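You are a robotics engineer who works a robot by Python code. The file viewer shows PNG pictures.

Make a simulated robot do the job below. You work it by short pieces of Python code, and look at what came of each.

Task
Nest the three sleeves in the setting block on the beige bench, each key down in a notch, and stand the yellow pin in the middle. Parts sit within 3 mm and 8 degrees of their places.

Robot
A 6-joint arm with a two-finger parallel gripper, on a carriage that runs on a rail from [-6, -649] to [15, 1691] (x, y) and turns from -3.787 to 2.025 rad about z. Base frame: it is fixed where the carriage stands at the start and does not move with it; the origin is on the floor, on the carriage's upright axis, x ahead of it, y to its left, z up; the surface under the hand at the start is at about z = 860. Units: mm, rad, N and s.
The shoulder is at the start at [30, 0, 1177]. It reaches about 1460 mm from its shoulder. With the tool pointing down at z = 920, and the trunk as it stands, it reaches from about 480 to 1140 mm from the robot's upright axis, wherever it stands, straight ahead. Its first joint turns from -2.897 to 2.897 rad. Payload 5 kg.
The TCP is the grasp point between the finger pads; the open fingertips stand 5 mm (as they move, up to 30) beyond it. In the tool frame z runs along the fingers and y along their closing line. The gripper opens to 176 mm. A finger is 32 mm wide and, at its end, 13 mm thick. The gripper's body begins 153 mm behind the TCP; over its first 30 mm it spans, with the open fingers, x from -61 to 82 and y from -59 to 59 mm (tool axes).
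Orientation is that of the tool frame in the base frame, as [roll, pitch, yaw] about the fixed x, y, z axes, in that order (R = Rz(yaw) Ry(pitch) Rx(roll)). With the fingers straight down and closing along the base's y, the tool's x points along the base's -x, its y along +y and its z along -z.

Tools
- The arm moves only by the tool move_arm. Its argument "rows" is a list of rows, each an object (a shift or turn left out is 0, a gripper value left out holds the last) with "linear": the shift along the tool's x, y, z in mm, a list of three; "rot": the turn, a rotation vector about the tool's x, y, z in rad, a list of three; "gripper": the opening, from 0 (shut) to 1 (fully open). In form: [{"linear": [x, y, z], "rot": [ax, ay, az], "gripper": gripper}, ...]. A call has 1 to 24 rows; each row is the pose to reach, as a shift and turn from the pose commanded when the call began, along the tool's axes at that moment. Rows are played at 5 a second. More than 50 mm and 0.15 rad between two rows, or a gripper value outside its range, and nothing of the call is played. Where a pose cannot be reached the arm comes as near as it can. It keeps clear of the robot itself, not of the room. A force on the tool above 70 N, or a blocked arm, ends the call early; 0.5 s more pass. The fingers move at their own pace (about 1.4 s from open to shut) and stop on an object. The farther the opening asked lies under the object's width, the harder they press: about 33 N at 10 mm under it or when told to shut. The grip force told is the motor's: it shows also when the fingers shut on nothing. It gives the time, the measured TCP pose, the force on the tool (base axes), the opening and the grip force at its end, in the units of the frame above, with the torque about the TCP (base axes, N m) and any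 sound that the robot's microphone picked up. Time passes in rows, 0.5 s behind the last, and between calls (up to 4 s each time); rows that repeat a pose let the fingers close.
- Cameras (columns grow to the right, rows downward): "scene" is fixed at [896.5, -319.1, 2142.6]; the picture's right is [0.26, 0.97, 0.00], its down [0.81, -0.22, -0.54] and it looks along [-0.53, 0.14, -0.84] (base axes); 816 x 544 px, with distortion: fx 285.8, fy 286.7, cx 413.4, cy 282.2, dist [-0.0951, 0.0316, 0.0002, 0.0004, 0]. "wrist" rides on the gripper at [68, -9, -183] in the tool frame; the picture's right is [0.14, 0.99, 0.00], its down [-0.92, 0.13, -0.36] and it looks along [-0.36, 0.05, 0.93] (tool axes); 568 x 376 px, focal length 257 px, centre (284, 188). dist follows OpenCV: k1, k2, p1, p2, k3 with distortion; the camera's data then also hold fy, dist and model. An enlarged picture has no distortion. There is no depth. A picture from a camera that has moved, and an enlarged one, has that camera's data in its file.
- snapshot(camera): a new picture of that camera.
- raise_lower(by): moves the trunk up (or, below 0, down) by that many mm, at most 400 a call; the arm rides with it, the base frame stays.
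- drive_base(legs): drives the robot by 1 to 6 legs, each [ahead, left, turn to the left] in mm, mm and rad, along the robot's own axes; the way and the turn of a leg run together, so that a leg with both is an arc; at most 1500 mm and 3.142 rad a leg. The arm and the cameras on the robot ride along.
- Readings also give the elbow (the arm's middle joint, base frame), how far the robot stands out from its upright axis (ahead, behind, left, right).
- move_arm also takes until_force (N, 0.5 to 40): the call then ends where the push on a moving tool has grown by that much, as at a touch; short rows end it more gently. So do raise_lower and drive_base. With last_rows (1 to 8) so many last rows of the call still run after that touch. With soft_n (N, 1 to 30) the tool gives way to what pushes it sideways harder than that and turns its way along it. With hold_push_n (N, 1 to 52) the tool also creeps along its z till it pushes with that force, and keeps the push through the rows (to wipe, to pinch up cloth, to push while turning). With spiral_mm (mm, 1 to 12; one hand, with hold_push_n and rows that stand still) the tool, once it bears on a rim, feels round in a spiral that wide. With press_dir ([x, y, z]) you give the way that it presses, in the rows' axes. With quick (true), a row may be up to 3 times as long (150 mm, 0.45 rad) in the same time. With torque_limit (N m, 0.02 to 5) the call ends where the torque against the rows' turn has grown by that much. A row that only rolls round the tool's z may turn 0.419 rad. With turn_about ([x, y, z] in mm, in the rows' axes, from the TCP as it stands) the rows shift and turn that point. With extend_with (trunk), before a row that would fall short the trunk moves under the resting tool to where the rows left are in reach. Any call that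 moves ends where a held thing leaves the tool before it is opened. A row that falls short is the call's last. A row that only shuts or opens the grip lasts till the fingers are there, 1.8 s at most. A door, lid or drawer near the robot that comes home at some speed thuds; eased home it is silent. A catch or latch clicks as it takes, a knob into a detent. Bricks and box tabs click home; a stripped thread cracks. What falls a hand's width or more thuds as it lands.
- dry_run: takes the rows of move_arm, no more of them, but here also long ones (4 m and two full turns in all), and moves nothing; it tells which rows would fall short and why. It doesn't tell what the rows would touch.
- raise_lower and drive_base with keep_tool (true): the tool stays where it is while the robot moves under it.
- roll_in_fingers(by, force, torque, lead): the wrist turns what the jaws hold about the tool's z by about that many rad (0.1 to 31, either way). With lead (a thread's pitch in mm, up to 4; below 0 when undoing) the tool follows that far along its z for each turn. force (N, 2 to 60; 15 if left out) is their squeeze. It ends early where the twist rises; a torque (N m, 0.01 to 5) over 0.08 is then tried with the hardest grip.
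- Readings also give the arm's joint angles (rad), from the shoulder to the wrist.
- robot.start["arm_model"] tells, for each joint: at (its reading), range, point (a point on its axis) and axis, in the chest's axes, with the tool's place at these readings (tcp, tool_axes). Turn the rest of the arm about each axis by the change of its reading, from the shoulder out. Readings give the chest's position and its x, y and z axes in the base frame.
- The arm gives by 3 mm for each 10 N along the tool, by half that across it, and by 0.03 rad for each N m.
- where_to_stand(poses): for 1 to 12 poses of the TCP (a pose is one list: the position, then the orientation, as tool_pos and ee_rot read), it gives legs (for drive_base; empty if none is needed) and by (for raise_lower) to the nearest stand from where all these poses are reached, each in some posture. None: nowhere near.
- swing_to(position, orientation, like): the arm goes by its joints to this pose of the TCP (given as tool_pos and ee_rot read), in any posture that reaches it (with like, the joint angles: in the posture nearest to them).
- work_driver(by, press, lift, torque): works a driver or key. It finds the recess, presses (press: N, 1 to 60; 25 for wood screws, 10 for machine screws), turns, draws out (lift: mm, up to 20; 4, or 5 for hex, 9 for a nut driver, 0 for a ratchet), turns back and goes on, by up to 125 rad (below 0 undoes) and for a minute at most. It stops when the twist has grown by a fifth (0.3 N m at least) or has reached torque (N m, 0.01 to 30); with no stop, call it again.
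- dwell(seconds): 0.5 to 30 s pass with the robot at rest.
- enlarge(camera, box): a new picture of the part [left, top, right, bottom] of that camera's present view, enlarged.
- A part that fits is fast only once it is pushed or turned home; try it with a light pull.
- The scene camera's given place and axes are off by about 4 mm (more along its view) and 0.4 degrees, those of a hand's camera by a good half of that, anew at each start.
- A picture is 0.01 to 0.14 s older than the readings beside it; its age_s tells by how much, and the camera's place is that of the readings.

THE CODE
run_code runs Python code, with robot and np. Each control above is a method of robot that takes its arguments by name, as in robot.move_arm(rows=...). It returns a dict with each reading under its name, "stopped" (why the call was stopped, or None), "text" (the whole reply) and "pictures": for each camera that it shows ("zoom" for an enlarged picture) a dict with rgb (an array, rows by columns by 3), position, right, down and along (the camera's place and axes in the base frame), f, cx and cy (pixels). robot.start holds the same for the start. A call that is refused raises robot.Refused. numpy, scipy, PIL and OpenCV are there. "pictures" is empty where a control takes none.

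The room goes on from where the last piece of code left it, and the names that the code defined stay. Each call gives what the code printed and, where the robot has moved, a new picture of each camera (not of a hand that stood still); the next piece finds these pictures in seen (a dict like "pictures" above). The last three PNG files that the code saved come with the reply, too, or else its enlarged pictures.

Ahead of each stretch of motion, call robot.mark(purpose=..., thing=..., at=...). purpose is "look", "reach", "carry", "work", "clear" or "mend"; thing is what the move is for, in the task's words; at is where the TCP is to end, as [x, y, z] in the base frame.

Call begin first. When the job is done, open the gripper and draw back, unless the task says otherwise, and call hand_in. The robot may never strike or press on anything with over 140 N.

Request:
begin()

```text
The code runs in /workdir/runs/start0.
time: 0.0
tool_pos: [773.0, -31.1, 1175.8]
ee_rot: [-3.14, 0.0, 3.141]
wrist_force: [-0.4, -0.6, -0.4]
ft_torque: [-0.01, 0.01, 0.0]
opening: 176.0
finger_force: 0.2
joint angles: [0.042, 0.463, 0.0, 1.71, 0.0, 0.969, -0.042]
elbow: [360.8, -12.5, 1739.9]
trunk travel left (down, up): [-144.0, 206.0]
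robot x, y, heading: [1.4, -1.4, -0.001]
stands out: [834.0, 247.0, 1922.0, 880.0]
chest position: [-1.6, 0.4, 1176.2]
chest axes: [[1.0, 0.0, 0.0], [0.0, 1.0, 0.0], [0.0, 0.0, 1.0]]
at 0 s; pictures: scene, wrist
```

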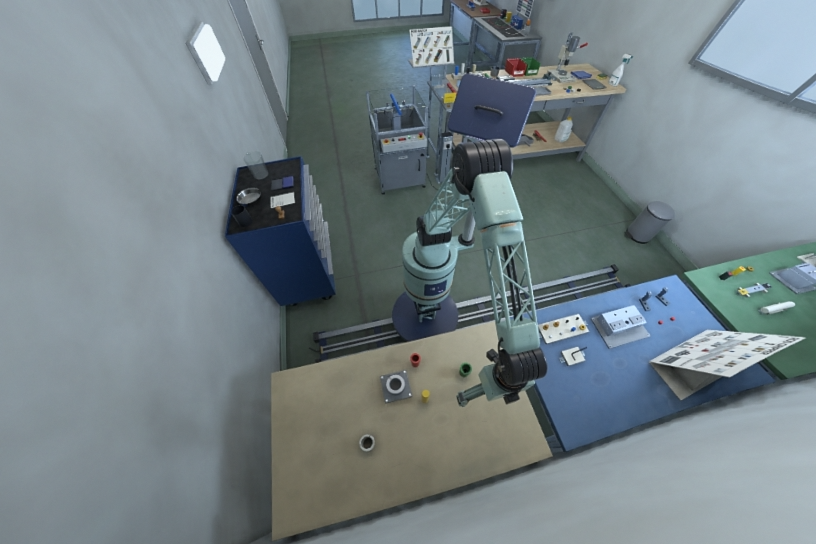

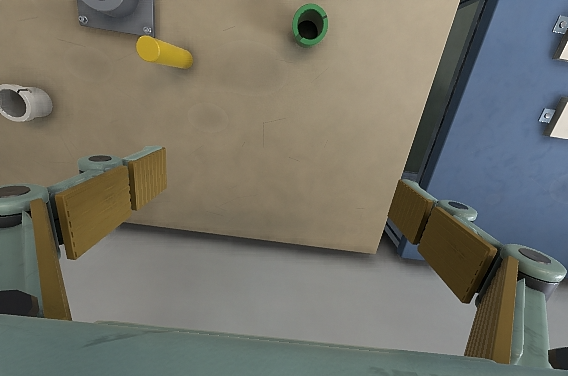

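```python
from PIL import Image
import json
print(robot.start.keys())
for k,v in robot.start['pictures'].items():
    print(k,{a:b for a,b in v.items() if a!='rgb'})
print(robot.start['arm_model'])
def save(p,name):
    Image.fromarray(np.asarray(p['rgb']).astype('uint8')).save(name)
z1=robot.enlarge(camera='scene',box=[340,340,500,470])['pictures']['zoom'];save(z1,'z1.png')
print({a:b for a,b in z1.items() if a!='rgb'}, z1['rgb'].shape)
z2=robot.enlarge(camera='scene',box=[370,345,445,410])['pictures']['zoom'];save(z2,'z2.png')
z3=robot.enlarge(camera='wrist',box=[0,0,200,135])['pictures']['zoom'];save(z3,'z3.png')
```

```text
dict_keys(['stopped', 'text', 'time', 'tool_pos', 'ee_rot', 'wrist_force', 'ft_torque', 'opening', 'finger_force', 'joint angles', 'elbow', 'trunk travel left (down, up)', 'robot x, y, heading', 'stands out', 'chest position', 'chest axes', 'pictures', 'arm_model'])
scene {'position': array([ 896.5, -319.1, 2142.6]), 'right': array([0.2608, 0.9654, 0.    ]), 'down': array([ 0.8096, -0.2187, -0.5447]), 'along': array([-0.5258,  0.1421, -0.8386]), 'f': 285.8, 'cx': 413.4, 'cy': 282.2, 'fy': 286.7, 'dist': array([-0.0951,  0.0316,  0.0002,  0.0004,  0.    ]), 'model': 'radial', 'age_s': 0.044}
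wrist {'position': array([ 708. ,  -39.4, 1359. ]), 'right': array([-1.393e-01,  9.903e-01, -8.000e-04]), 'down': array([0.9229, 0.1301, 0.3624]), 'along': array([ 0.359 ,  0.0497, -0.932 ]), 'f': 257.4, 'cx': 284.0, 'cy': 188.0, 'age_s': 0.03}
{'at': [0.04154, 0.46286, 0.0, 1.7099, 0.0, 0.96883, -0.04171], 'range': [[-2.86234, 2.86234], [-1.46608, 2.05949], [0.0, 0.0], [0.03491, 2.56563], [-2.86234, 2.86234], [-2.00713, 2.00713], [-3.00197, 3.00197]], 'point': [[30.0, 0.0, -178.0], [30.0, 0.0, 0.0], [117.0, -3.6, 174.4], [360.0, -13.7, 561.2], [509.5, -20.0, 513.0], [772.9, -30.9, 331.9], [772.9, -30.9, 261.9]], 'axis': [[0.0, 0.0, -1.0], [0.0416, 0.9991, 0.0], [0.0, 0.0, 0.0], [0.0416, 0.9991, 0.0], [0.8236, -0.0343, -0.5662], [0.0416, 0.9991, 0.0], [0.0, 0.0, -1.0]], 'slides': [False, False, False, False, False, False, False], 'tcp': [772.9, -30.9, -1.1], 'tool_axes': [[-1.0, -0.0001, 0.0], [-0.0001, 1.0, 0.0], [0.0, 0.0, -1.0]]}
{'position': array([ 896.5, -319.1, 2142.6]), 'right': array([0.2608, 0.9654, 0.    ]), 'down': array([ 0.8096, -0.2187, -0.5447]), 'along': array([-0.5258,  0.1421, -0.8386]), 'f': 1123.2, 'cx': 380.9, 'cy': -227.4, 'age_s': 0.044} (542, 816, 3)
at 0 s; pictures: z1.png, z2.png, z3.png
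```

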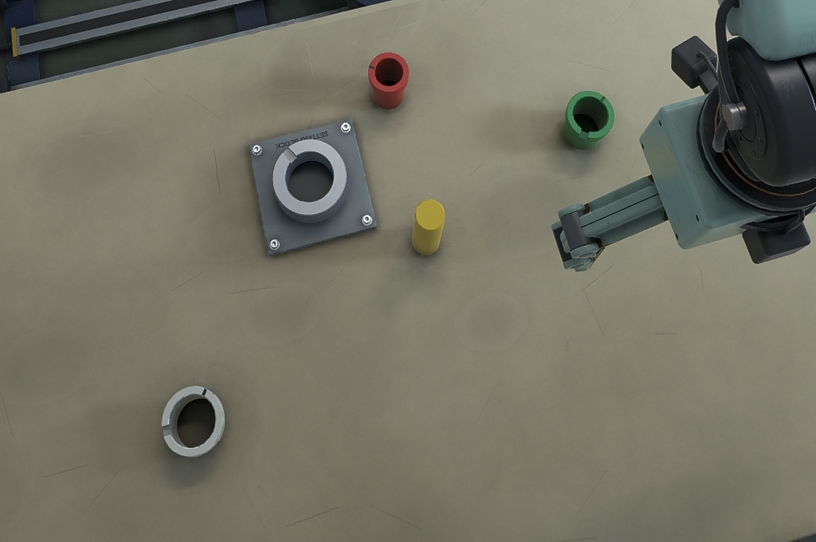

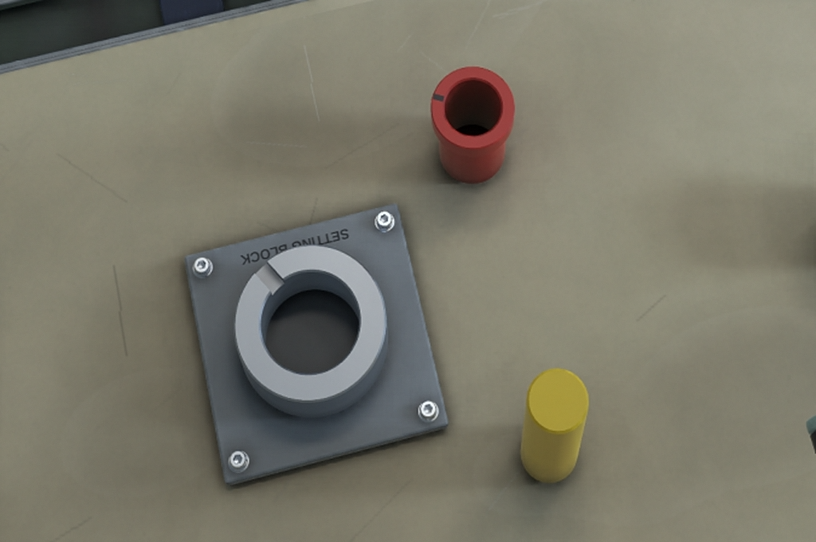

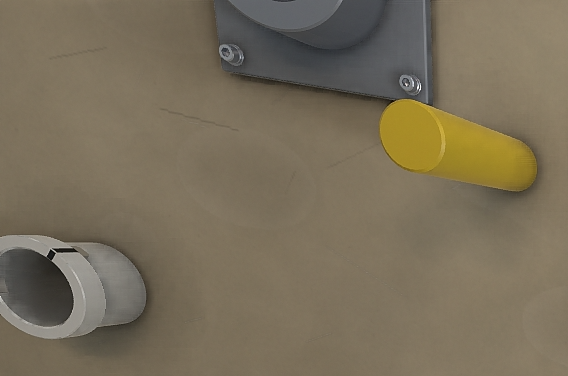

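```python
Z={}
def zoom(cam,box,name):
    p=robot.enlarge(camera=cam,box=box)['pictures']['zoom'];Z[name]=p;save(p,name+'.png');return p
zoom('scene',[349,430,385,454],'s_white')
zoom('scene',[447,358,483,382],'s_green')
zoom('scene',[398,348,434,372],'s_red')
```

```text
at 0 s; pictures: s_white.png, s_green.png, s_red.png
```

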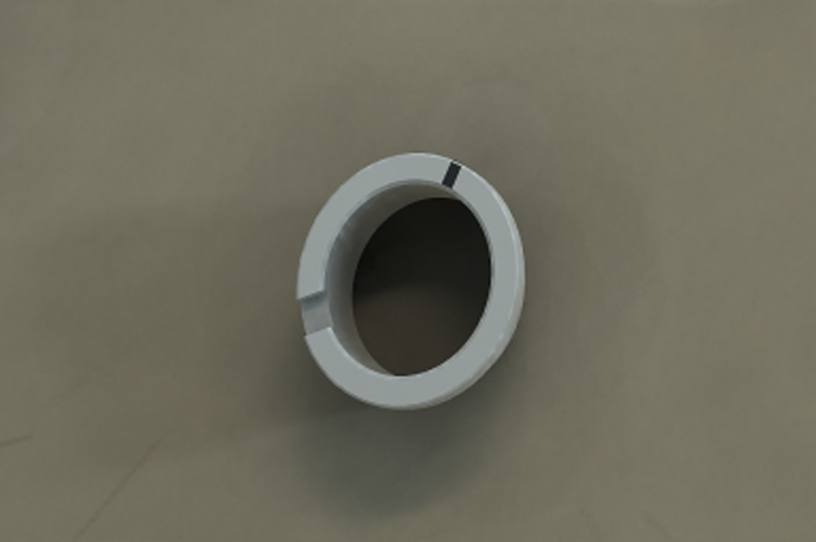

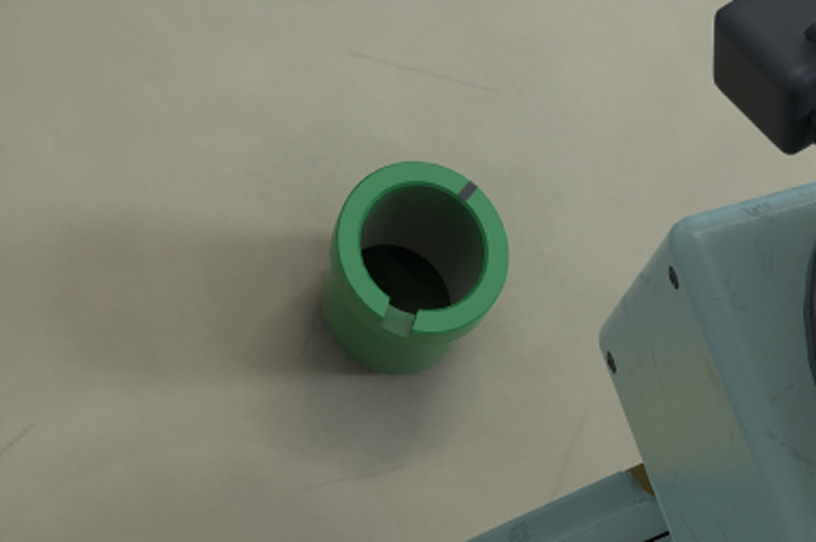

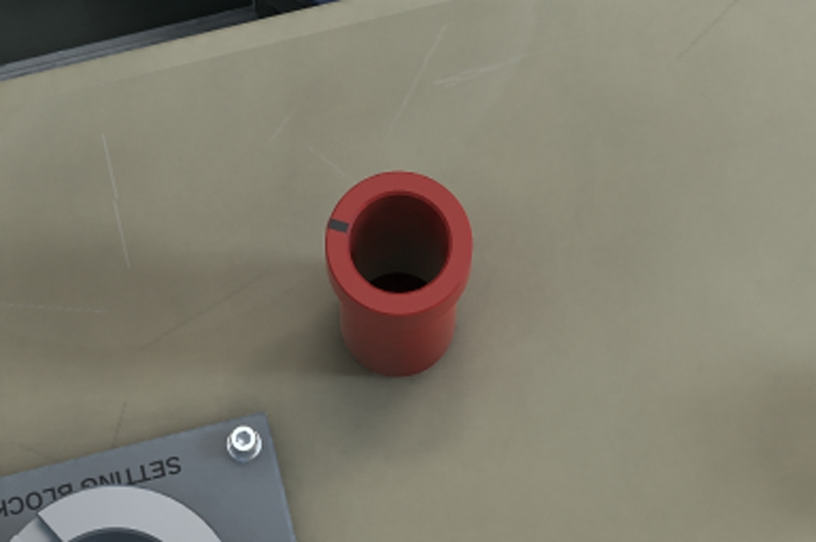

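```python
zoom('wrist',[0,75,80,129],'w_white')
zoom('wrist',[270,0,350,54],'w_green')
zoom('scene',[369,368,423,406],'s_block')
```

```text
at 0 s; pictures: w_white.png, w_green.png, s_block.png
```

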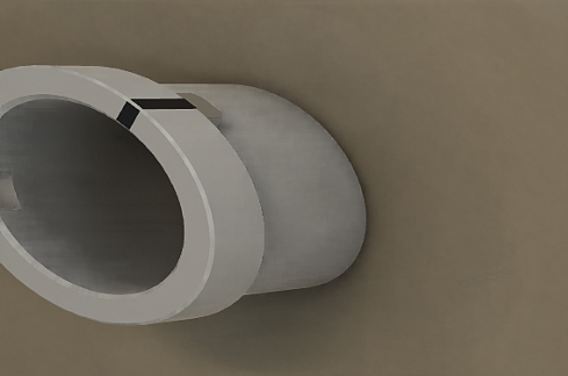

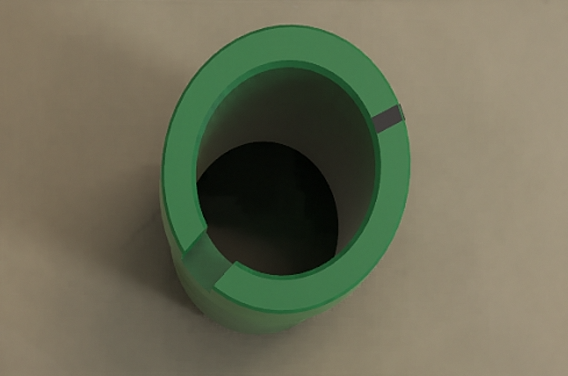

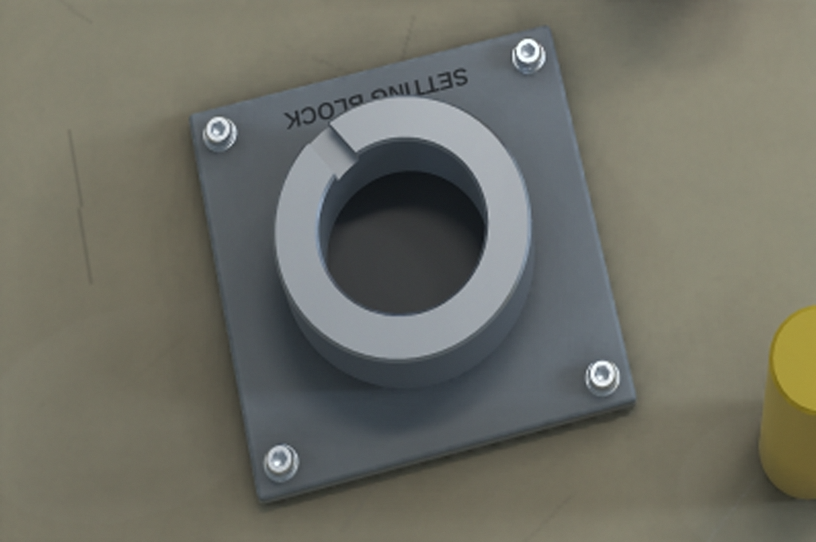

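```python
import cv2
from scipy.optimize import least_squares
from scipy.spatial.transform import Rotation as Rot
def ray(p,u,v):
    d=np.array(p['along'])+np.array(p['right'])*(u-p['cx'])/p['f']+np.array(p['down'])*(v-p['cy'])/p.get('fy',p['f'])
    return np.array(p['position'],float),d/np.linalg.norm(d)
def atz(p,u,v,z):
    o,d=ray(p,u,v);return o+d*(z-o[2])/d[2]
def proj(p,X):
    X=np.atleast_2d(X)-np.array(p['position'])
    w=X@np.array(p['along'])
    return np.stack([p['cx']+p['f']*(X@np.array(p['right']))/w,p['cy']+p.get('fy',p['f'])*(X@np.array(p['down']))/w],1)
def tri(obs):
    A=np.zeros((3,3));b=np.zeros(3);rs=[]
    for p,u,v in obs:
        o,d=ray(p,u,v);M=np.eye(3)-np.outer(d,d);A+=M;b+=M@o;rs.append((o,M))
    X=np.linalg.solve(A,b)
    return X.round(1),[round(float(np.linalg.norm(M@(X-o))),1) for o,M in rs]
np.set_printoptions(suppress=True,precision=3)
Z['z1']=z1;Z['z2']=z2;Z['z3']=z3
print('white mark',tri([(Z['s_white'],451.5,174),(Z['w_white'],128.5,115)]))
print('green mark',tri([(Z['s_green'],467.5,190.5),(Z['w_green'],387,118)]))
print('pin top',tri([(z2,558,399),(z3,411,135)]))
print('screw',tri([(Z['s_block'],602,375),(z3,408,83)]))
print('screw',tri([(Z['s_block'],280,460),(z3,228,52)]))
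print('corner',tri([(Z['s_block'],260,499),(z3,222,70)]))
def circ(p,pts,z):
    P=np.array([atz(p,u,v,z) for u,v in pts])[:,:2]
    r=least_squares(lambda q:np.linalg.norm(P-q[:2],axis=1)-q[2],[*P.mean(0),20])
    return r.x.round(1),np.abs(r.fun).max().round(2)
for z in (900,920,940):
    print(z,'white',circ(Z['s_white'],[(418,153),(519,262),(400,406),(298,290)],z),
     'green',circ(Z['s_green'],[(413,162),(508,255),(432,333),(337,240)],z),
     'red',circ(Z['s_red'],[(399,171),(472,243),(399,315),(326,243)],z),
     'block',circ(Z['s_block'],[(404,96),(531,226),(403,359),(275,229)],z),circ(Z['s_block'],[(404,138),(489,226),(403,316),(318,229)],z))
```

```text
white mark (array([ 769.8, -457.8,  922.8]), [2.5, 2.5])
green mark (array([612.1,   2. , 954.8]), [0.6, 0.6])
pin top (array([ 685.5, -212.2, 1002.6]), [1.3, 1.3])
screw (array([ 651.8, -267.9,  888.2]), [1.6, 1.6])
screw (array([ 650.3, -367.4,  888.1]), [1.9, 1.9])
corner (array([ 658.8, -375.6,  883.1]), [2.3, 2.3])
900 white (array([ 785.9, -476.4,   29.2]), np.float64(0.05)) green (array([610.8,  -2.7,  26. ]), np.float64(0.01)) red (array([ 507.1, -204.7,   22.8]), np.float64(0.03)) block (array([ 594.4, -316.5,   39.2]), np.float64(0.12)) (array([ 594.7, -316.4,   26.3]), np.float64(0.09))
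920 white (array([ 787.7, -473.9,   28.8]), np.float64(0.05)) green (array([615.4,  -7.8,  25.6]), np.float64(0.01)) red (array([ 513.3, -206.6,   22.4]), np.float64(0.03)) block (array([ 599.3, -316.5,   38.5]), np.float64(0.12)) (array([ 599.5, -316.4,   25.9]), np.float64(0.09))
940 white (array([ 789.5, -471.3,   28.3]), np.float64(0.05)) green (array([620. , -12.9,  25.2]), np.float64(0.01)) red (array([ 519.6, -208.4,   22.1]), np.float64(0.03)) block (array([ 604.2, -316.6,   37.9]), np.float64(0.12)) (array([ 604.4, -316.5,   25.5]), np.float64(0.09))
at 0 s; pictures: none, as the robot has not moved
```

```python
def ang(p,c,uv,z):
    P=atz(p,*uv,z);return round(float(np.degrees(np.arctan2(P[1]-c[1],P[0]-c[0]))),1),round(float(np.hypot(P[1]-c[1],P[0]-c[0])),1)
z=930
cw=circ(Z['s_white'],[(418,153),(519,262),(400,406),(298,290)],z)[0];print(cw,circ(Z['s_white'],[(415,179),(494,268),(402,376),(325,288)],z))
print('white key',ang(Z['s_white'],cw,(451.5,174),z),'notch',[ang(Z['s_white'],cw,q,z) for q in [(297,298),(325,290),(304,336),(331,327)]])
z=945
cg=circ(Z['s_green'],[(413,162),(508,255),(432,333),(337,240)],z)[0];print(cg,circ(Z['s_green'],[(415,181),(488,254),(430,310),(360,240)],z))
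print('green key',ang(Z['s_green'],cg,(467.5,190.5),z),'notch',[ang(Z['s_green'],cg,q,z) for q in [(381,320),(390,300),(413,331),(419,310)]])
z=960
cr=circ(Z['s_red'],[(399,171),(472,243),(399,315),(326,243)],z)[0];print(cr,circ(Z['s_red'],[(399,191),(452,243),(399,294),(348,243)],z))
print('red key',ang(Z['s_red'],cr,(338,226),z))
z=910
cb=circ(Z['s_block'],[(404,96),(531,226),(403,359),(275,229)],z)[0];print(cb)
print('block notch',[ang(Z['s_block'],cb,q,z) for q in [(331,122),(358,156),(311,143),(338,178)]])
for z in (930,945,955):
    cg2=circ(Z['w_green'],[(295,25),(410,160),(275,311),(163,175)],z);print(cg2,ang(Z['w_green'],cg2[0],(387,118),z))
print(circ(Z['w_green'],[(265,141),(338,225),(215,162),(320,172)],860))
print('pin',[circ(z3,[(405,99),(444,145),(420,172),(380,128)],z) for z in (980,1000)],circ(z3,[(525,143),(537,168),(518,191)],860))
print('white',[circ(Z['w_white'],[(40,66),(213,235),(130,324),(150,117)],z) for z in (920,940)],circ(Z['w_white'],[(280,95),(330,135),(366,215),(340,275)],860))
```

```text
[ 788.6 -472.6   28.5] (array([ 788.4, -472.3,   22. ]), np.float64(0.17))
white key (143.8, 25.3) notch [(-96.0, 28.9), (-97.7, 21.6), (-78.3, 28.9), (-75.0, 22.0)]
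[621.1 -14.2  25. ] (array([620.8, -13.6,  18.8]), np.float64(0.09))
green key (122.5, 22.4) notch [(-48.7, 25.6), (-50.4, 19.1), (-27.1, 25.1), (-23.8, 18.7)]
[ 525.9 -210.3   21.7] (array([ 525.9, -210. ,   15.5]), np.float64(0.05))
red key (-120.4, 18.8)
[ 596.9 -316.5   38.8]
block notch [(-158.0, 38.7), (-159.8, 25.2), (-145.1, 38.1), (-139.5, 24.8)]
(array([619.1, -14.1,  25.4]), np.float64(0.03)) (123.2, 22.3)
(array([622.2, -15. ,  24.5]), np.float64(0.03)) (123.1, 21.5)
(array([624.2, -15.6,  23.9]), np.float64(0.03)) (122.9, 21.0)
(array([617.5, -13.8,  18.4]), np.float64(0.14))
pin [(array([ 685.7, -222.3,   15. ]), np.float64(0.21)), (array([ 686.9, -212.6,   14.2]), np.float64(0.2))] (array([ 685.9, -218.7,   15.2]), np.float64(0.0))
white [(array([ 793. , -474.2,   28.6]), np.float64(0.1)), (array([ 789.1, -454.4,   27.3]), np.float64(0.1))] (array([ 795.1, -485.8,   26. ]), np.float64(0.16))
at 0 s; pictures: none, as the robot has not moved
```

```python
zoom('wrist',[120,22,210,82],'w0_pin')
zoom('wrist',[70,0,164,62],'w0_block')
zoom('scene',[407,385,443,409],'s_pin')
r=robot.snapshot(camera='wrist');print(r.keys(), r['text'])
```

```text
dict_keys(['stopped', 'text', 'taken', 'pictures']) taken
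at 0 s; pictures: w0_pin.png, w0_block.png, s_pin.png
```

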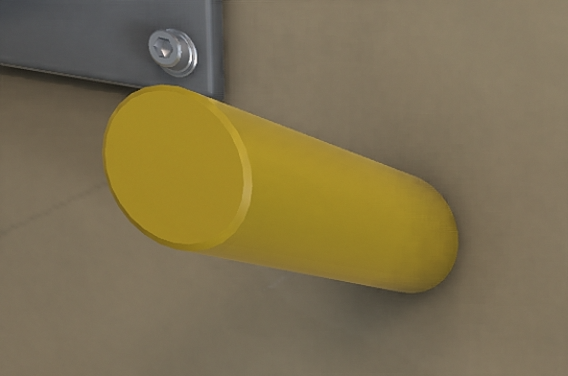

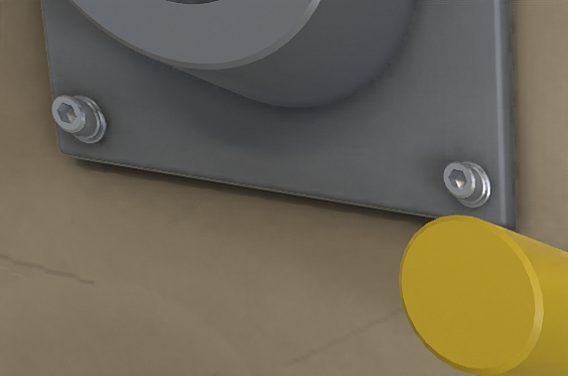

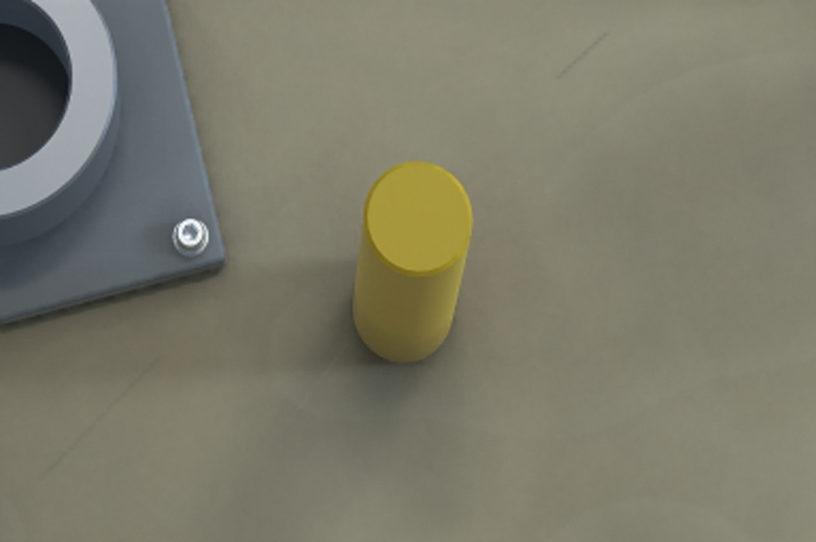

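```python
def Rpsi(psi):
    return Rot.from_euler('z',np.radians(psi)).as_matrix()@np.diag([-1.,1,-1])
cmd={'p':np.array(robot.start['tool_pos'],float),'R':Rot.from_euler('xyz',robot.start['ee_rot']).as_matrix(),'g':176.}
last=robot.start
def mkrows(poses):
    rows=[]
    for p,R,g in poses:
        row={'linear':(cmd['R'].T@(np.array(p)-cmd['p'])).round(3).tolist(),'rot':Rot.from_matrix(cmd['R'].T@R).as_rotvec().round(5).tolist()}
        if g is not None: row['gripper']=float(np.clip(g/176.,0,1))
        rows.append(row)
    return rows
def show(r):
    R=Rot.from_euler('xyz',r['ee_rot']).as_matrix()
    print('t',r['time'],'pos',r['tool_pos'],'psi %.2f'%np.degrees(np.arctan2(-R[1,0],-R[0,0])),'zax',R[:,2].round(4),'F',r['wrist_force'],'T',r['ft_torque'],'open',r['opening'],'ff',r['finger_force'],'stopped',r['stopped'])
def play(poses,**kw):
    global last
    r=robot.move_arm(rows=mkrows(poses),**kw);last=r
    if r['stopped']:
        cmd['p']=np.array(r['tool_pos'],float);cmd['R']=Rot.from_euler('xyz',r['ee_rot']).as_matrix()
    else:
        cmd['p']=np.array(poses[-1][0],float);cmd['R']=poses[-1][1]
    gs=[g for _,_,g in poses if g is not None]
    if gs: cmd['g']=gs[-1]
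    show(r);return r
def path(ctrl,R1=None,g=None,vmax=42,wmax=0.13,nmin=3,rspan=(0,1),gspan=(0,1)):
    # Bezier from the commanded pose through control points, eased
    P=np.array([cmd['p']]+[np.array(c,float) for c in ctrl])
    from math import comb
    t=np.linspace(0,1,400);n=len(P)-1
    B=sum(comb(n,i)*((t**i)*(1-t)**(n-i))[:,None]*P[i] for i in range(n+1))
    s=np.r_[0,np.cumsum(np.linalg.norm(np.diff(B,axis=0),axis=1))];L=s[-1]
    R1=cmd['R'] if R1 is None else R1
    rv=Rot.from_matrix(cmd['R'].T@R1).as_rotvec()
    for N in range(nmin,25):
        u=np.arange(1,N+1)/N
        e=lambda x:0.35*x+0.65*(1-np.cos(np.pi*x))/2
        ss=e(u)
        pts=np.stack([np.interp(ss*L,s,B[:,k]) for k in range(3)],1)
        rr=e(np.clip((u-rspan[0])/(rspan[1]-rspan[0]),0,1))
        if np.diff(np.r_[0,ss]).max()*L<=vmax and np.diff(np.r_[0,rr]).max()*np.linalg.norm(rv)<=wmax: break
    gg=np.clip((u-gspan[0])/(gspan[1]-gspan[0]),0,1)
    return [(pts[i],cmd['R']@Rot.from_rotvec(rv*rr[i]).as_matrix(),None if g is None else cmd['g']+(g-cmd['g'])*gg[i]) for i in range(N)]
robot.mark(purpose='reach',thing='white sleeve',at=[791,-472,1000])
ps=path([[785,-400,1150],[791,-472,1090],[791,-472,1000]],Rpsi(-36),g=84)
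print(len(ps),robot.dry_run(rows=mkrows(ps))['text'])
r=play(ps);print(r['text'])
```

```text
17 every row is in reach
t 3.9 pos [792.2, -471.1, 999.4] psi -36.02 zax [-0.002 -0.002 -1.   ] F [0.3, 0.2, 0.3] T [0.04, 0.01, 0.0] open 83.7 ff 0.0 stopped None
time: 3.9
tool_pos: [792.2, -471.1, 999.4]
ee_rot: [-3.139, 0.0, 2.513]
wrist_force: [0.3, 0.2, 0.3]
ft_torque: [0.04, 0.01, 0.0]
opening: 83.7
finger_force: 0.0
joint angles: [0.553, 0.81, 0.0, 1.438, -0.002, 0.894, 0.079]
elbow: [453.9, -262.8, 1592.2]
joints allow a turn about the tool's z of: [2.793, -2.967]
trunk travel left (down, up): [-144.0, 206.0]
robot x, y, heading: [1.4, -1.4, -0.001]
stands out: [863.0, 247.0, 1922.0, 880.0]
chest position: [-1.5, 0.3, 1176.2]
chest axes: [[1.0, 0.0, -0.0001], [0.0, 1.0, 0.0001], [0.0001, -0.0001, 1.0]]
at 4 s; pictures: scene, wrist
```

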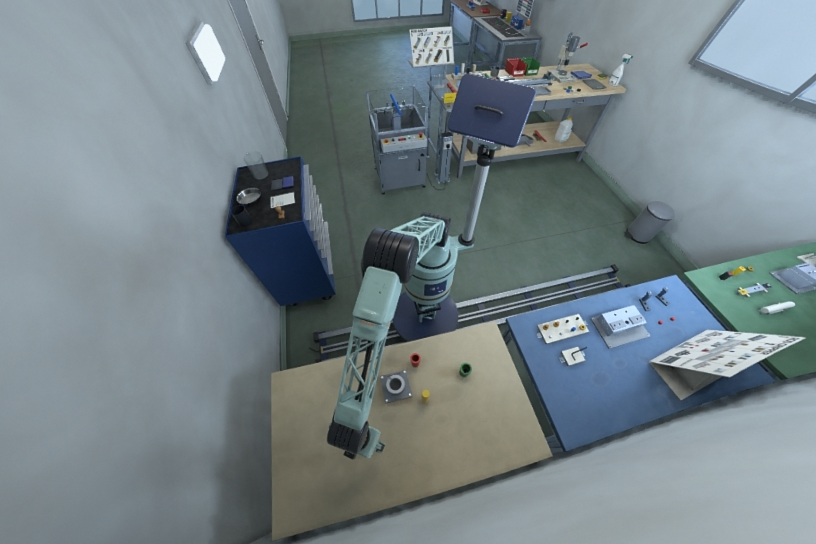

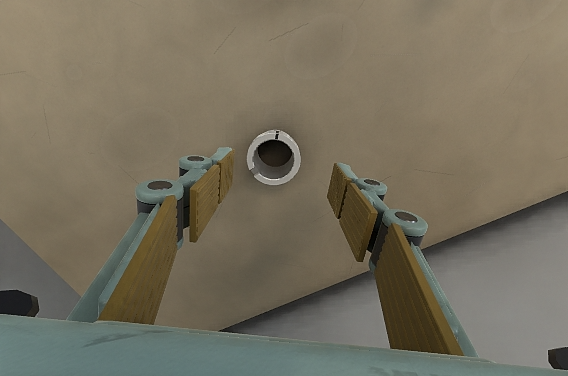

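```python
POSE={}
for k in ['w_white','w_green','z3','w0_pin','w0_block']: POSE[k]=robot.start
def wz(box,name):
    POSE[name]=last;return zoom('wrist',box,name)
wz([224,122,324,190],'w1_white')
wz([180,120,390,260],'w1_fing')
p=Z['w1_white'];print({a:b for a,b in p.items() if a!='rgb'})
for k in ['w_white','w1_white']:
    R=Rot.from_euler('xyz',POSE[k]['ee_rot']).as_matrix();print(R.T@(Z[k]['position']-POSE[k]['tool_pos']),R.T@Z[k]['right'],R.T@Z[k]['along'])
```

```text
{'position': array([ 733.8, -439.4, 1183.9]), 'right': array([ 0.473,  0.881, -0.001]), 'down': array([ 0.821, -0.441,  0.362]), 'along': array([ 0.319, -0.172, -0.932]), 'f': 1423.2, 'cx': 339.3, 'cy': 364.9, 'age_s': 0.021}
[  64.995   -8.63  -183.186] [ 0.14   0.99  -0.001] [-0.359  0.051  0.932]
[  65.877   -9.177 -184.477] [ 0.135  0.991 -0.002] [-0.359  0.051  0.932]
at 4 s; pictures: w1_white.png, w1_fing.png
```

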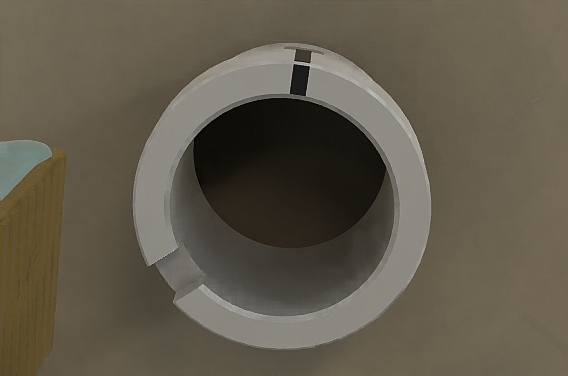

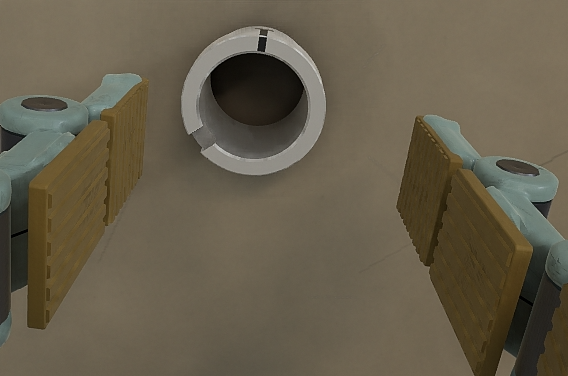

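```python
def toolcam(name):
    p=Z[name];r=POSE[name];R=Rot.from_euler('xyz',r['ee_rot']).as_matrix()
    q=dict(p);q['position']=R.T@(p['position']-r['tool_pos'])
    for a in('right','down','along'):q[a]=R.T@p[a]
    return q
def aty(p,u,v,y):
    o,d=ray(p,u,v);return (o+d*(y-o[1])/d[1]).round(1)
q=toolcam('w1_fing')
for uv in [(149,81),(142,176),(111,110),(108,225)]:print(aty(q,*uv,-42))
for uv in [(417,116),(397,207),(451,156),(430,266)]:print(aty(q,*uv,42))
from scipy.ndimage import map_coordinates,gaussian_filter
def edgepts(p,c,rad,z,search=5,a0=0,a1=360,n=90,sign=0,sig=0.8):
    im=gaussian_filter(np.asarray(p['rgb'],float),(sig,sig,0))
    A=np.radians(np.linspace(a0,a1,n,endpoint=False))
    f=lambda r:proj(p,np.stack([c[0]+r*np.cos(A),c[1]+r*np.sin(A),np.full(n,z)],1))
    P=f(rad);N=f(rad+0.1)-P;N/=np.linalg.norm(N,axis=1)[:,None]
    s=np.arange(-search,search+.01,0.25);out=[]
    for a,b in zip(P,N):
        X=a+s[:,None]*b
        v=np.stack([map_coordinates(im[...,k],[X[:,1],X[:,0]],order=1,mode='nearest') for k in range(3)],1)
        g=np.gradient(v,axis=0);m=np.linalg.norm(g,axis=1) if sign==0 else sign*g.sum(1)
        i=m.argmax()
        if 0<i<len(s)-1 and 1<X[i,0]<im.shape[1]-2 and 1<X[i,1]<im.shape[0]-2: out.append(X[i])
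    return np.array(out)
def rcirc(p,pts,z):
    P=np.array([atz(p,u,v,z) for u,v in pts])[:,:2]
    r=least_squares(lambda q:np.linalg.norm(P-q[:2],axis=1)-q[2],circ(p,pts,z)[0],loss='cauchy',f_scale=0.1)
    return r.x.round(2),np.median(np.abs(r.fun)).round(2)
po=[(283,61),(431,205),(283,349),(134,205)]
for z in (915,920,925,930):
    print(z,circ(Z['w1_white'],po,z),circ(Z['w_white'],[(40,66),(213,235),(130,324),(150,117)],z),circ(Z['s_white'],[(418,153),(519,262),(400,406),(298,290)],z))
print('inner top',circ(Z['w1_white'],[(283,98),(395,210),(283,316),(170,208)],922))
for z in (855,860,865,870):print(z,circ(Z['w1_white'],[(194,150),(290,248),(385,180),(220,217)],z))
wz([205,135,265,210],'w1_fl');wz([310,150,370,225],'w1_fr')
```

```text
[ 13.9 -42.   21.1]
[-16.7 -42.   20.1]
[ 18.9 -42.  -30.3]
[-11.8 -42.  -27.2]
[12.4 42.  27.7]
[-19.6  42.   28.3]
[ 14.5  42.  -17.1]
[-15.1  42.  -21.6]
915 (array([ 792.2, -483.5,   28.8]), np.float64(0.03)) (array([ 793.9, -479.1,   28.9]), np.float64(0.1)) (array([ 787.3, -474.5,   28.9]), np.float64(0.05))
920 (array([ 791.1, -482.7,   28.3]), np.float64(0.03)) (array([ 793. , -474.2,   28.6]), np.float64(0.1)) (array([ 787.7, -473.9,   28.8]), np.float64(0.05))
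925 (array([ 790. , -481.9,   27.8]), np.float64(0.03)) (array([ 792. , -469.2,   28.3]), np.float64(0.1)) (array([ 788.2, -473.2,   28.7]), np.float64(0.05))
930 (array([ 788.9, -481.1,   27.2]), np.float64(0.03)) (array([ 791. , -464.3,   28. ]), np.float64(0.1)) (array([ 788.6, -472.6,   28.5]), np.float64(0.05))
inner top (array([ 790.6, -482.4,   21.3]), np.float64(0.03))
855 (array([ 794.4, -485. ,   22.8]), np.float64(0.05))
860 (array([ 793.5, -484.3,   22.5]), np.float64(0.05))
865 (array([ 792.5, -483.6,   22.1]), np.float64(0.05))
870 (array([ 791.6, -482.9,   21.8]), np.float64(0.05))
at 4 s; pictures: w1_fl.png, w1_fr.png
```

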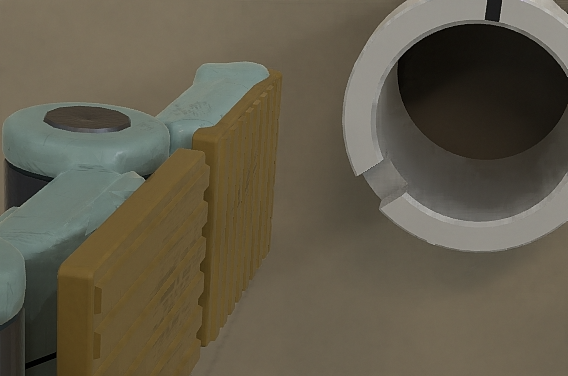

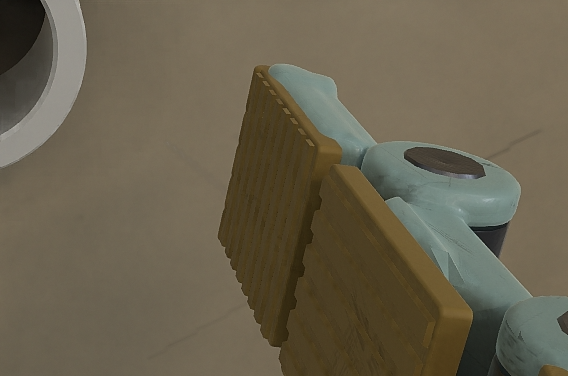

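```python
# bundle adjustment
OBS=[] # (picture, circle name, points)
def addc(name,cn,pts,z,refine=True,a0=0,a1=360,search=2.5,sign=0):
    p=Z[name]
    if refine:
        c=circ(p,pts,z)[0];pts=edgepts(p,c,c[2],z,search=search,a0=a0,a1=a1,n=36,sign=sign)
    OBS.append((name,cn,np.array(pts,float)))
# circle: (object, z-name, r-name)
CIR={'wo':('w','zw','rwo'),'wi':('w','zwi','rwi'),'wb':('w','zt','rwi'),'wbo':('w','zt','rwb'),
     'go':('g','zg','rgo'),'gb':('g','zt','rgi'),'gi':('g','zgi','rgi'),
     'po':('p','zp','rp'),'pb':('p','zt','rp'),
     'ro':('r','zr','rro'),'rbo':('r','zt','rrb'),'ri':('r','zri','rri'),'rb':('r','zt','rri'),
     'bo':('b','zb','rbo'),'bi':('b','zbi','rbi'),'bb':('b','zbb','rbi'),'bbo':('b','zpl','rbo')}
X0=dict(wx=793,wy=-484,gx=618,gy=-14,px=686,py=-220,rx=520,ry=-212,bx=595,by=-320,zw=910,zt=860,zg=930,zp=980,zr=950,zb=895,zbb=865,zpl=868,
  rwo=29,rwi=22,rwb=26,rgo=25,rgi=18.5,rp=15,rro=22,rrb=18,rri=15.3,rbo=39,rbi=26,s1x=650,s1y=-270,s2x=650,s2y=-370,zs=880)
addc('w1_white','wo',[(431,205),(283,349),(134,205),(385,312),(180,103+0)][:4],910,False)
addc('w1_white','wi',[(283,98),(395,210),(283,316),(170,208)],910,False)
addc('w1_white','wb',[(194,150),(290,248),(385,180),(220,217)],860,False)
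addc('w_white','wo',[(40,66),(214,235),(130,324),(152,116)],910,False)
addc('w_white','wbo',[(280,95),(330,135),(366,215),(340,275)],860,False)
addc('s_white','wo',[(418,153),(519,262),(400,406),(298,290)],910,False)
addc('s_white','wb',[(440,198),(375,233),(352,295),(375,362)],860,False)
addc('w_green','go',[(295,25),(410,160),(275,311),(163,175)],930,False)
addc('w_green','gb',[(265,141),(338,225),(215,162),(320,172)],860,False)
addc('s_green','go',[(413,162),(508,255),(432,333),(337,240)],930,False)
addc('s_red','ro',[(399,171),(472,243),(399,315),(326,243)],950,False)
addc('s_red','rbo',[(341,320),(398,376),(455,320)],860,False)
addc('w0_pin','po',[(163,85),(252,180),(192,251),(102,152)],980,False)
addc('w0_pin','pb',[(432,184),(459,240),(415,293)],860,False)
addc('s_pin','po',[(418,162),(472,218),(419,276),(365,217)],980,False)
addc('s_pin','pb',[(353,308),(403,362),(454,312)],860,False)
addc('s_block','bo',[(404,96),(531,226),(403,360),(275,229)],895,False)
addc('s_block','bi',[(404,139),(488,226),(403,315),(319,229)],895,False)
addc('s_block','bb',[(410,171),(345,200),(470,195),(328,245)],865,False)
addc('w0_block','bo',[(60,9),(130,52),(205,69),(280,49),(320,3)],895,False)
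addc('w0_block','bbo',[(295,107),(360,86),(408,25)],868,False)
PTS=[('s_block','s1',(602,373)),('s_block','s2',(280,459)),('w0_block','s1',(458,178)),('w0_block','s2',(66,111))]
# fingertip corners: picture, sign x, sign y, pixel, opening
FING=[('w1_fl',1,-1,(283,73),84),('w1_fl',-1,-1,(270,253),84),('w1_fr',1,1,(254,66),84),('w1_fr',-1,1,(218,239),84)]
X0.update(fw=15.5,ft84=25)
tc=[toolcam(k) for k in ('w_white','w1_white')]
C0p=np.mean([t['position'] for t in tc],0);C0R=Rot.from_matrix([np.stack([t['right'],t['down'],t['along']],1) for t in tc]).mean().as_matrix()
def camR(p): return Rot.from_matrix(np.stack([p['right'],p['down'],p['along']],1)).as_matrix()
def toolpose(name):
    r=POSE[name];p=Z[name]
    R1=Rot.from_euler('xyz',r['ee_rot']).as_matrix();R2=camR(p)@C0R.T
    R=Rot.from_matrix([R1,R2]).mean().as_matrix()
    return (np.array(r['tool_pos'])+p['position']-R2@C0p)/2,R
def setcam(p,pos,R):
    q=dict(p);q['position']=pos;q['right'],q['down'],q['along']=R.T;return q
def solve(verbose=True):
    global S,getcam
    keys=list(X0);views=sorted({POSE[n]['time'] for n in POSE});TP={n:toolpose(n) for n in POSE}
    def unpack(x):
        s=dict(zip(keys,x));y=x[len(keys):]
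        for a in 'wgrb': s['z'+a+'i']=s['z'+a]
        s['sc']=y[:6];s['wc']=y[6:12];s['v']={t:y[12+6*i:18+6*i] for i,t in enumerate(views)};return s
    def cam(s,n,tool=False):
        p=Z[n]
        if n not in POSE: return setcam(p,p['position']+s['sc'][:3],Rot.from_rotvec(s['sc'][3:]/1000).as_matrix()@camR(p))
        cp=C0p+s['wc'][:3];cR=Rot.from_rotvec(s['wc'][3:]/1000).as_matrix()@C0R
        if tool: return setcam(p,cp,cR)
        tp,R=TP[n] if n in TP else toolpose(n);v=s['v'].get(POSE[n]['time'],np.zeros(6));R=Rot.from_rotvec(v[3:]/1000).as_matrix()@R
        return setcam(p,tp+v[:3]+R@cp,R@cR)
    def res(x,det=False):
        s=unpack(x);out=[];cc={}
        for n,cn,pts in OBS:
            if n not in cc: cc[n]=cam(s,n)
            q=cc[n];o,zn,rn=CIR[cn]
            d=q['along']+np.outer((pts[:,0]-q['cx'])/q['f'],q['right'])+np.outer((pts[:,1]-q['cy'])/q['f'],q['down'])
            P=q['position']+d*((s[zn]-q['position'][2])/d[:,2])[:,None]
            e=np.hypot(P[:,0]-s[o+'x'],P[:,1]-s[o+'y'])-s[rn]
            if det:print(n,cn,e.round(2) if len(e)<7 else (e.mean().round(2),e.std().round(2)))
            out.append(e/(0.2 if n in POSE else 0.3)/max(1,np.sqrt(len(e)/8)))
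        for n,o,uv in PTS:
            out.append((atz(cam(s,n),*uv,s['zs'])[:2]-[s[o+'x'],s[o+'y']])/0.4)
        for n,sx,sy,uv,op in FING:
            e=atz(cam(s,n,True),*uv,s['ft%d'%op])[:2]-[sx*s['fw'],sy*op/2]
            if det:print(n,e)
            out.append(e/0.5)
        out+=[s['sc']/[4,4,6,7,7,7],s['wc']/[2.5,2.5,2.5,4,4,4],[(s['zt']-860.5)/3]]
        out+=[v/[.5,.5,.5,1.5,1.5,2] for v in s['v'].values()]
        return np.concatenate(out)
    x=np.r_[[X0[k] for k in keys],np.zeros(12+6*len(views))].astype(float)
    r=least_squares(res,x,loss='soft_l1',f_scale=2);S=unpack(r.x);getcam=lambda n,tool=False:cam(S,n,tool)
    sd=np.sqrt(np.diag(np.linalg.pinv(r.jac.T@r.jac)))
    if verbose:res(r.x,True)
    print('cost',r.cost,' '.join('%s=%.1f(%.1f)'%(k,S[k],sd[i]) for i,k in enumerate(keys)));print(S['sc'],S['wc'],S['v'])
solve()
q=getcam('w_white')
m=atz(q,135,103,S['zw']);print(m)
for uv in [(191,103),(219,112)]:
    o,d=ray(q,*uv);t=((m-o)[:2]@d[:2])/(d[:2]@d[:2]);print(o+t*d)
```

```text
code10:87: RuntimeWarning: invalid value encountered in sqrt
  sd=np.sqrt(np.diag(np.linalg.pinv(r.jac.T@r.jac)))
w1_white wo [-0.11 -0.04  0.02  0.13]
w1_white wi [-0.04 -0.05 -0.05  0.08]
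w1_white wb [-0.01 -0.07  0.17  0.  ]
w_white wo [-0.04 -0.1  -0.03  0.12]
w_white wbo [ 0.15 -0.19  0.05 -0.01]
s_white wo [ 0.17  0.26 -0.21 -0.09]
s_white wb [-0.18 -0.3   0.07  0.38]
w_green go [-0.02  0.04 -0.08 -0.01]
w_green gb [ 0.16  0.01 -0.03 -0.15]
s_green go [-0.05  0.1   0.14 -0.03]
s_red ro [ 0.02 -0.05  0.02  0.01]
s_red rbo [-0.03  0.    0.03]
w0_pin po [-0.04 -0.03 -0.01  0.04]
w0_pin pb [ 0.27 -0.02  0.09]
s_pin po [-0.29 -0.39 -0.04 -0.27]
s_pin pb [ 0.16 -0.04  0.2 ]
s_block bo [-0.32 -0.72 -1.12 -0.5 ]
s_block bi [ 0.42 -0.04 -0.21 -0.12]
s_block bb [-0.43  0.79 -0.05 -0.06]
w0_block bo [ 2.41  0.28 -0.37  0.25  0.46]
w0_block bbo [-0.14 -0.31  0.33]
w1_fl [0.081 0.028]
w1_fl [ 0.044 -0.039]
w1_fr [-0.09  -0.146]
w1_fr [-0.053  0.112]
cost 53.55571832866574 wx=790.5(0.8) wy=-481.4(0.7) gx=615.3(0.9) gy=-13.4(0.7) px=682.9(0.6) py=-216.3(0.5) rx=519.0(0.8) ry=-214.6(0.7) bx=597.8(0.6) by=-323.0(0.6) zw=909.8(2.2) zt=862.0(2.3) zg=924.5(2.8) zp=989.1(2.2) zr=938.6(2.6) zb=906.8(2.3) zbb=871.0(2.8) zpl=871.0(2.3) rwo=29.2(0.1) rwi=22.1(0.1) rwb=25.6(0.3) rgo=25.6(0.1) rgi=18.3(0.3) rp=14.9(0.1) rro=22.2(0.2) rrb=18.2(0.2) rri=21.8(nan) rbo=39.9(0.2) rbi=26.0(0.2) s1x=648.4(0.7) s1y=-273.1(0.6) s2x=647.3(0.7) s2y=-374.6(0.7) zs=875.6(2.3) fw=16.0(0.3) ft84=28.8(2.5)
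[ 1.418 -2.474  8.328 -1.325 -1.36   7.65 ] [ 3.736  0.5    2.435  0.046 -1.434  0.316] {0.0: array([ 0.032, -0.117, -0.026,  0.335, -0.426, -0.234]), 3.9: array([-0.053,  0.155, -0.062, -0.309,  0.171, -0.012])}
[ 766.825 -464.503  909.752]
[ 766.939 -464.486  895.74 ]
[ 769.023 -464.167  889.231]
at 4 s; pictures: none, as the robot has not moved
```

```python
OBS=[(n,c,(p[1:] if (n,c)==('w0_block','bo') else p)) for n,c,p in OBS]
Z['w0']=robot.start['pictures']['wrist'];POSE['w0']=robot.start
im=np.asarray(Z['w0']['rgb'])
a=cv2.resize(im[135:205,140:190],None,fx=8,fy=8,interpolation=cv2.INTER_CUBIC);b=cv2.resize(im[165:235,370:420],None,fx=8,fy=8,interpolation=cv2.INTER_CUBIC)
Image.fromarray(np.hstack([a,b])).save('f0.png')
```

```text
at 4 s; pictures: f0.png
```

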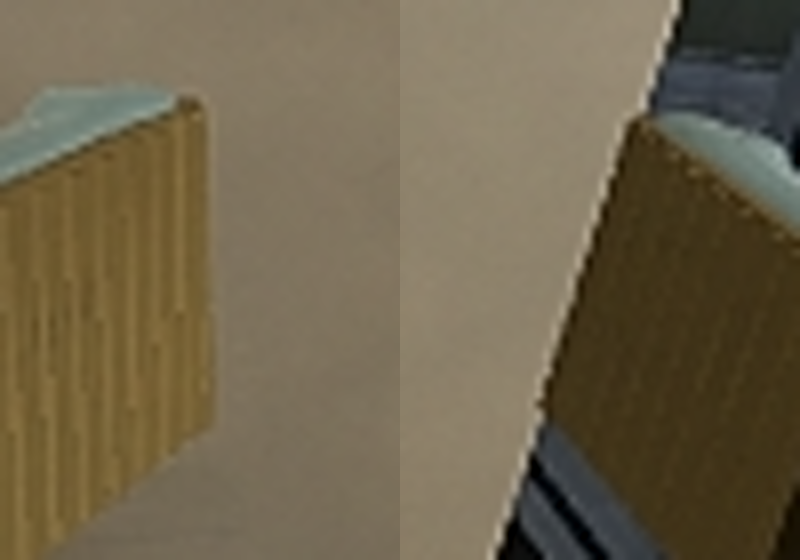

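```python
FING+=[('w0',1,-1,(140+207/8-.5,135+98/8-.5),176),('w0',-1,-1,(140+215/8-.5,135+428/8-.5),176),('w0',1,1,(370+232/8-.5,165+116/8-.5),176),('w0',-1,1,(370+142/8-.5,165+418/8-.5),176)]
X0['ft176']=5
X0.pop('rri')
solve(False)
for n,sx,sy,uv,op in FING: print(n,atz(getcam(n,True),*uv,S['ft%d'%op]))
```

```text
cost 31.653637554736513 wx=791.1(0.7) wy=-481.6(0.7) gx=615.4(0.8) gy=-13.4(0.7) px=683.3(0.5) py=-216.5(0.5) rx=519.3(0.8) ry=-214.9(0.7) bx=597.9(0.6) by=-323.2(0.6) zw=909.8(2.2) zt=861.9(2.3) zg=924.0(2.7) zp=988.8(2.2) zr=938.6(2.6) zb=905.5(2.2) zbb=869.4(2.8) zpl=869.9(2.3) rwo=29.2(0.1) rwi=22.1(0.1) rwb=25.5(0.3) rgo=25.6(0.1) rgi=18.3(0.3) rp=14.9(0.1) rro=22.2(0.2) rrb=18.2(0.2) rbo=39.7(0.2) rbi=26.1(0.2) s1x=648.7(0.6) s1y=-273.3(0.6) s2x=647.7(0.6) s2y=-374.9(0.7) zs=875.6(2.3) fw=16.1(0.2) ft84=27.7(2.3) ft176=4.4(2.2)
[ 1.686 -2.68   8.518 -1.217 -1.535  8.319] [ 3.062  0.739  2.393  0.741 -0.688 -1.1  ] {0.0: array([-0.062, -0.095, -0.053,  0.314, -0.382, -0.952]), 3.9: array([ 0.037,  0.136, -0.034, -0.251,  0.017,  0.004])}
w1_fl [ 15.814 -41.639  27.72 ]
w1_fl [-16.133 -41.656  27.72 ]
w1_fr [15.777 41.763 27.72 ]
w1_fr [-16.087  42.059  27.72 ]
w0 [ 16.752 -88.173   4.394]
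w0 [-15.859 -88.278   4.394]
w0 [16.211 87.648  4.394]
w0 [-16.404  88.295   4.394]
at 4 s; pictures: none, as the robot has not moved
```

```python
q=getcam('w1_white');c=(S['wx'],S['wy'])
print('key',ang(q,c,(301.5,65),S['zw']),ang(q,c,(298,94),S['zw']),'notch',[ang(q,c,uv,S['zw']) for uv in [(147,265),(178,247),(174,303),(203,283)]])
print(toolpose('w1_white'))
robot.mark(purpose='reach',thing='white sleeve',at=[791,-481.6,928.5])
T=np.array([790.4,-482.3,928.6])
ps=path([[T[0],T[1],965],T],g=74,vmax=20)
ps+=[(T,cmd['R'],74),(T,cmd['R'],46),(T,cmd['R'],46)]
r=play(ps)
wz([214,125,354,235],'w2_white')
```

```text
key (144.0, 28.5) (143.9, 23.0) notch [(-95.6, 29.5), (-98.3, 22.2), (-77.1, 29.4), (-75.3, 22.1)]
(array([ 791.933, -471.106,  999.725]), array([[-0.808,  0.589, -0.001],
       [ 0.589,  0.808, -0.002],
       [ 0.   , -0.002, -1.   ]]))
t 6.6 pos [791.8, -482.3, 926.8] psi -36.13 zax [ 0.003  0.001 -1.   ] F [-0.6, 0.3, 0.4] T [0.0, 0.01, 0.02] open 58.9 ff 32.6 stopped None
at 7 s; pictures: scene, wrist, w2_white.png
```

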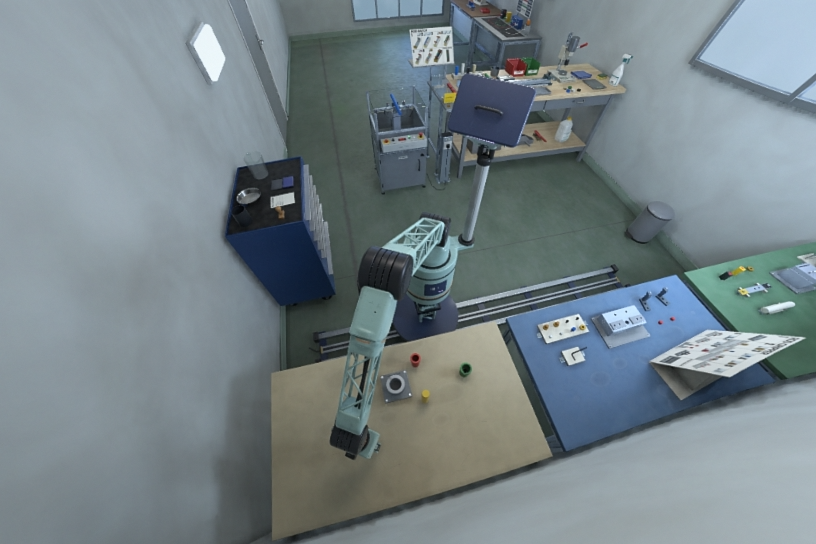

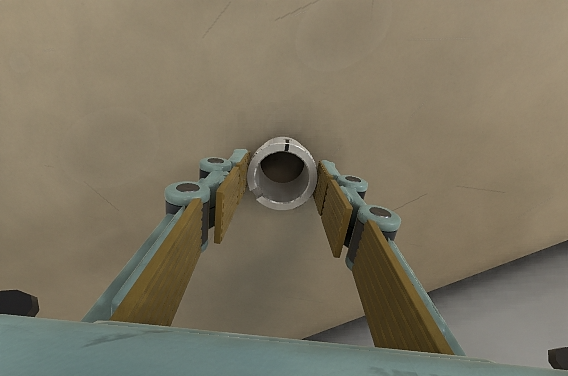

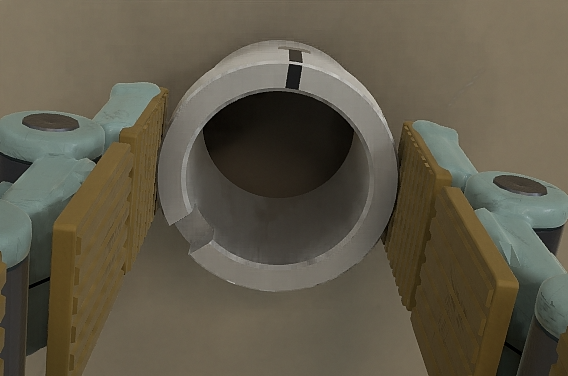

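```python
addc('w2_white','wo',[(279,61),(398,180),(279,292),(158,178)],910,False)
addc('w2_white','wi',[(279,90),(370,180),(279,264),(186,178)],910,False)
addc('w2_white','wb',[(203,135),(280,198),(352,140),(225,175)],860,False)
FING+=[('w2_white',1,-1,(168,89),59),('w2_white',1,1,(403,122),59)];X0['ft59']=30
solve(False)
print(toolpose('w2_white'))
q=getcam('w2_white',True)
for z in (16,18,20):print(z,circ(q,[(279,61),(398,180),(279,292),(158,178)],z))
print(circ(q,[(203,135),(280,198),(352,140),(225,175)],66))
c=circ(q,[(279,61),(398,180),(279,292),(158,178)],18)[0]
print('key in tool',ang(q,c,(295.5,65),18),ang(q,c,(292,87),18))
q=getcam('s_block');print('block notch',[ang(q,(S['bx'],S['by']),uv,S['zb']) for uv in [(331,122),(358,156),(311,143),(338,178)]])
```

```text
cost 42.15561530824381 wx=791.1(0.5) wy=-481.7(0.5) gx=615.0(0.8) gy=-12.9(0.7) px=683.1(0.5) py=-216.4(0.4) rx=518.9(0.7) ry=-214.7(0.6) bx=597.6(0.5) by=-323.2(0.5) zw=909.1(2.1) zt=861.0(2.1) zg=922.9(2.6) zp=988.6(2.1) zr=937.8(2.5) zb=905.0(2.1) zbb=868.8(2.7) zpl=869.3(2.2) rwo=29.2(0.1) rwi=22.1(0.1) rwb=25.4(0.3) rgo=25.7(0.1) rgi=18.3(0.3) rp=14.9(0.1) rro=22.2(0.2) rrb=18.3(0.2) rbo=39.7(0.2) rbi=26.1(0.2) s1x=648.5(0.5) s1y=-273.3(0.5) s2x=647.5(0.5) s2y=-374.9(0.6) zs=874.9(2.2) fw=16.1(0.2) ft84=27.2(2.2) ft176=3.8(2.1) ft59=28.8(2.6)
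[ 1.58  -2.739  9.532 -1.12  -1.719  8.515] [ 3.159  0.496  1.732 -0.425 -0.72  -1.189] {0.0: array([-0.078, -0.002, -0.174,  0.5  , -0.385, -1.058]), 3.9: array([-0.15 ,  0.031, -0.341, -0.287,  0.373, -0.026]), 6.6: array([ 0.206,  0.011,  0.474,  0.042, -0.453, -0.   ])}
(array([ 790.657, -481.724,  926.867]), array([[-0.808,  0.59 ,  0.001],
       [ 0.59 ,  0.808,  0.001],
       [-0.001,  0.001, -1.   ]]))
16 (array([ 0.3,  0.1, 28.8]), np.float64(0.25))
18 (array([-0.4,  0.1, 29.1]), np.float64(0.25))
20 (array([-1.1,  0.2, 29.4]), np.float64(0.25))
(array([ 0.1, -0.1, 22. ]), np.float64(0.25))
key in tool (0.2, 28.7) (0.1, 23.5)
block notch [(-157.8, 39.5), (-159.8, 25.9), (-145.1, 38.9), (-139.8, 25.4)]
at 7 s; pictures: none, as the robot has not moved
```

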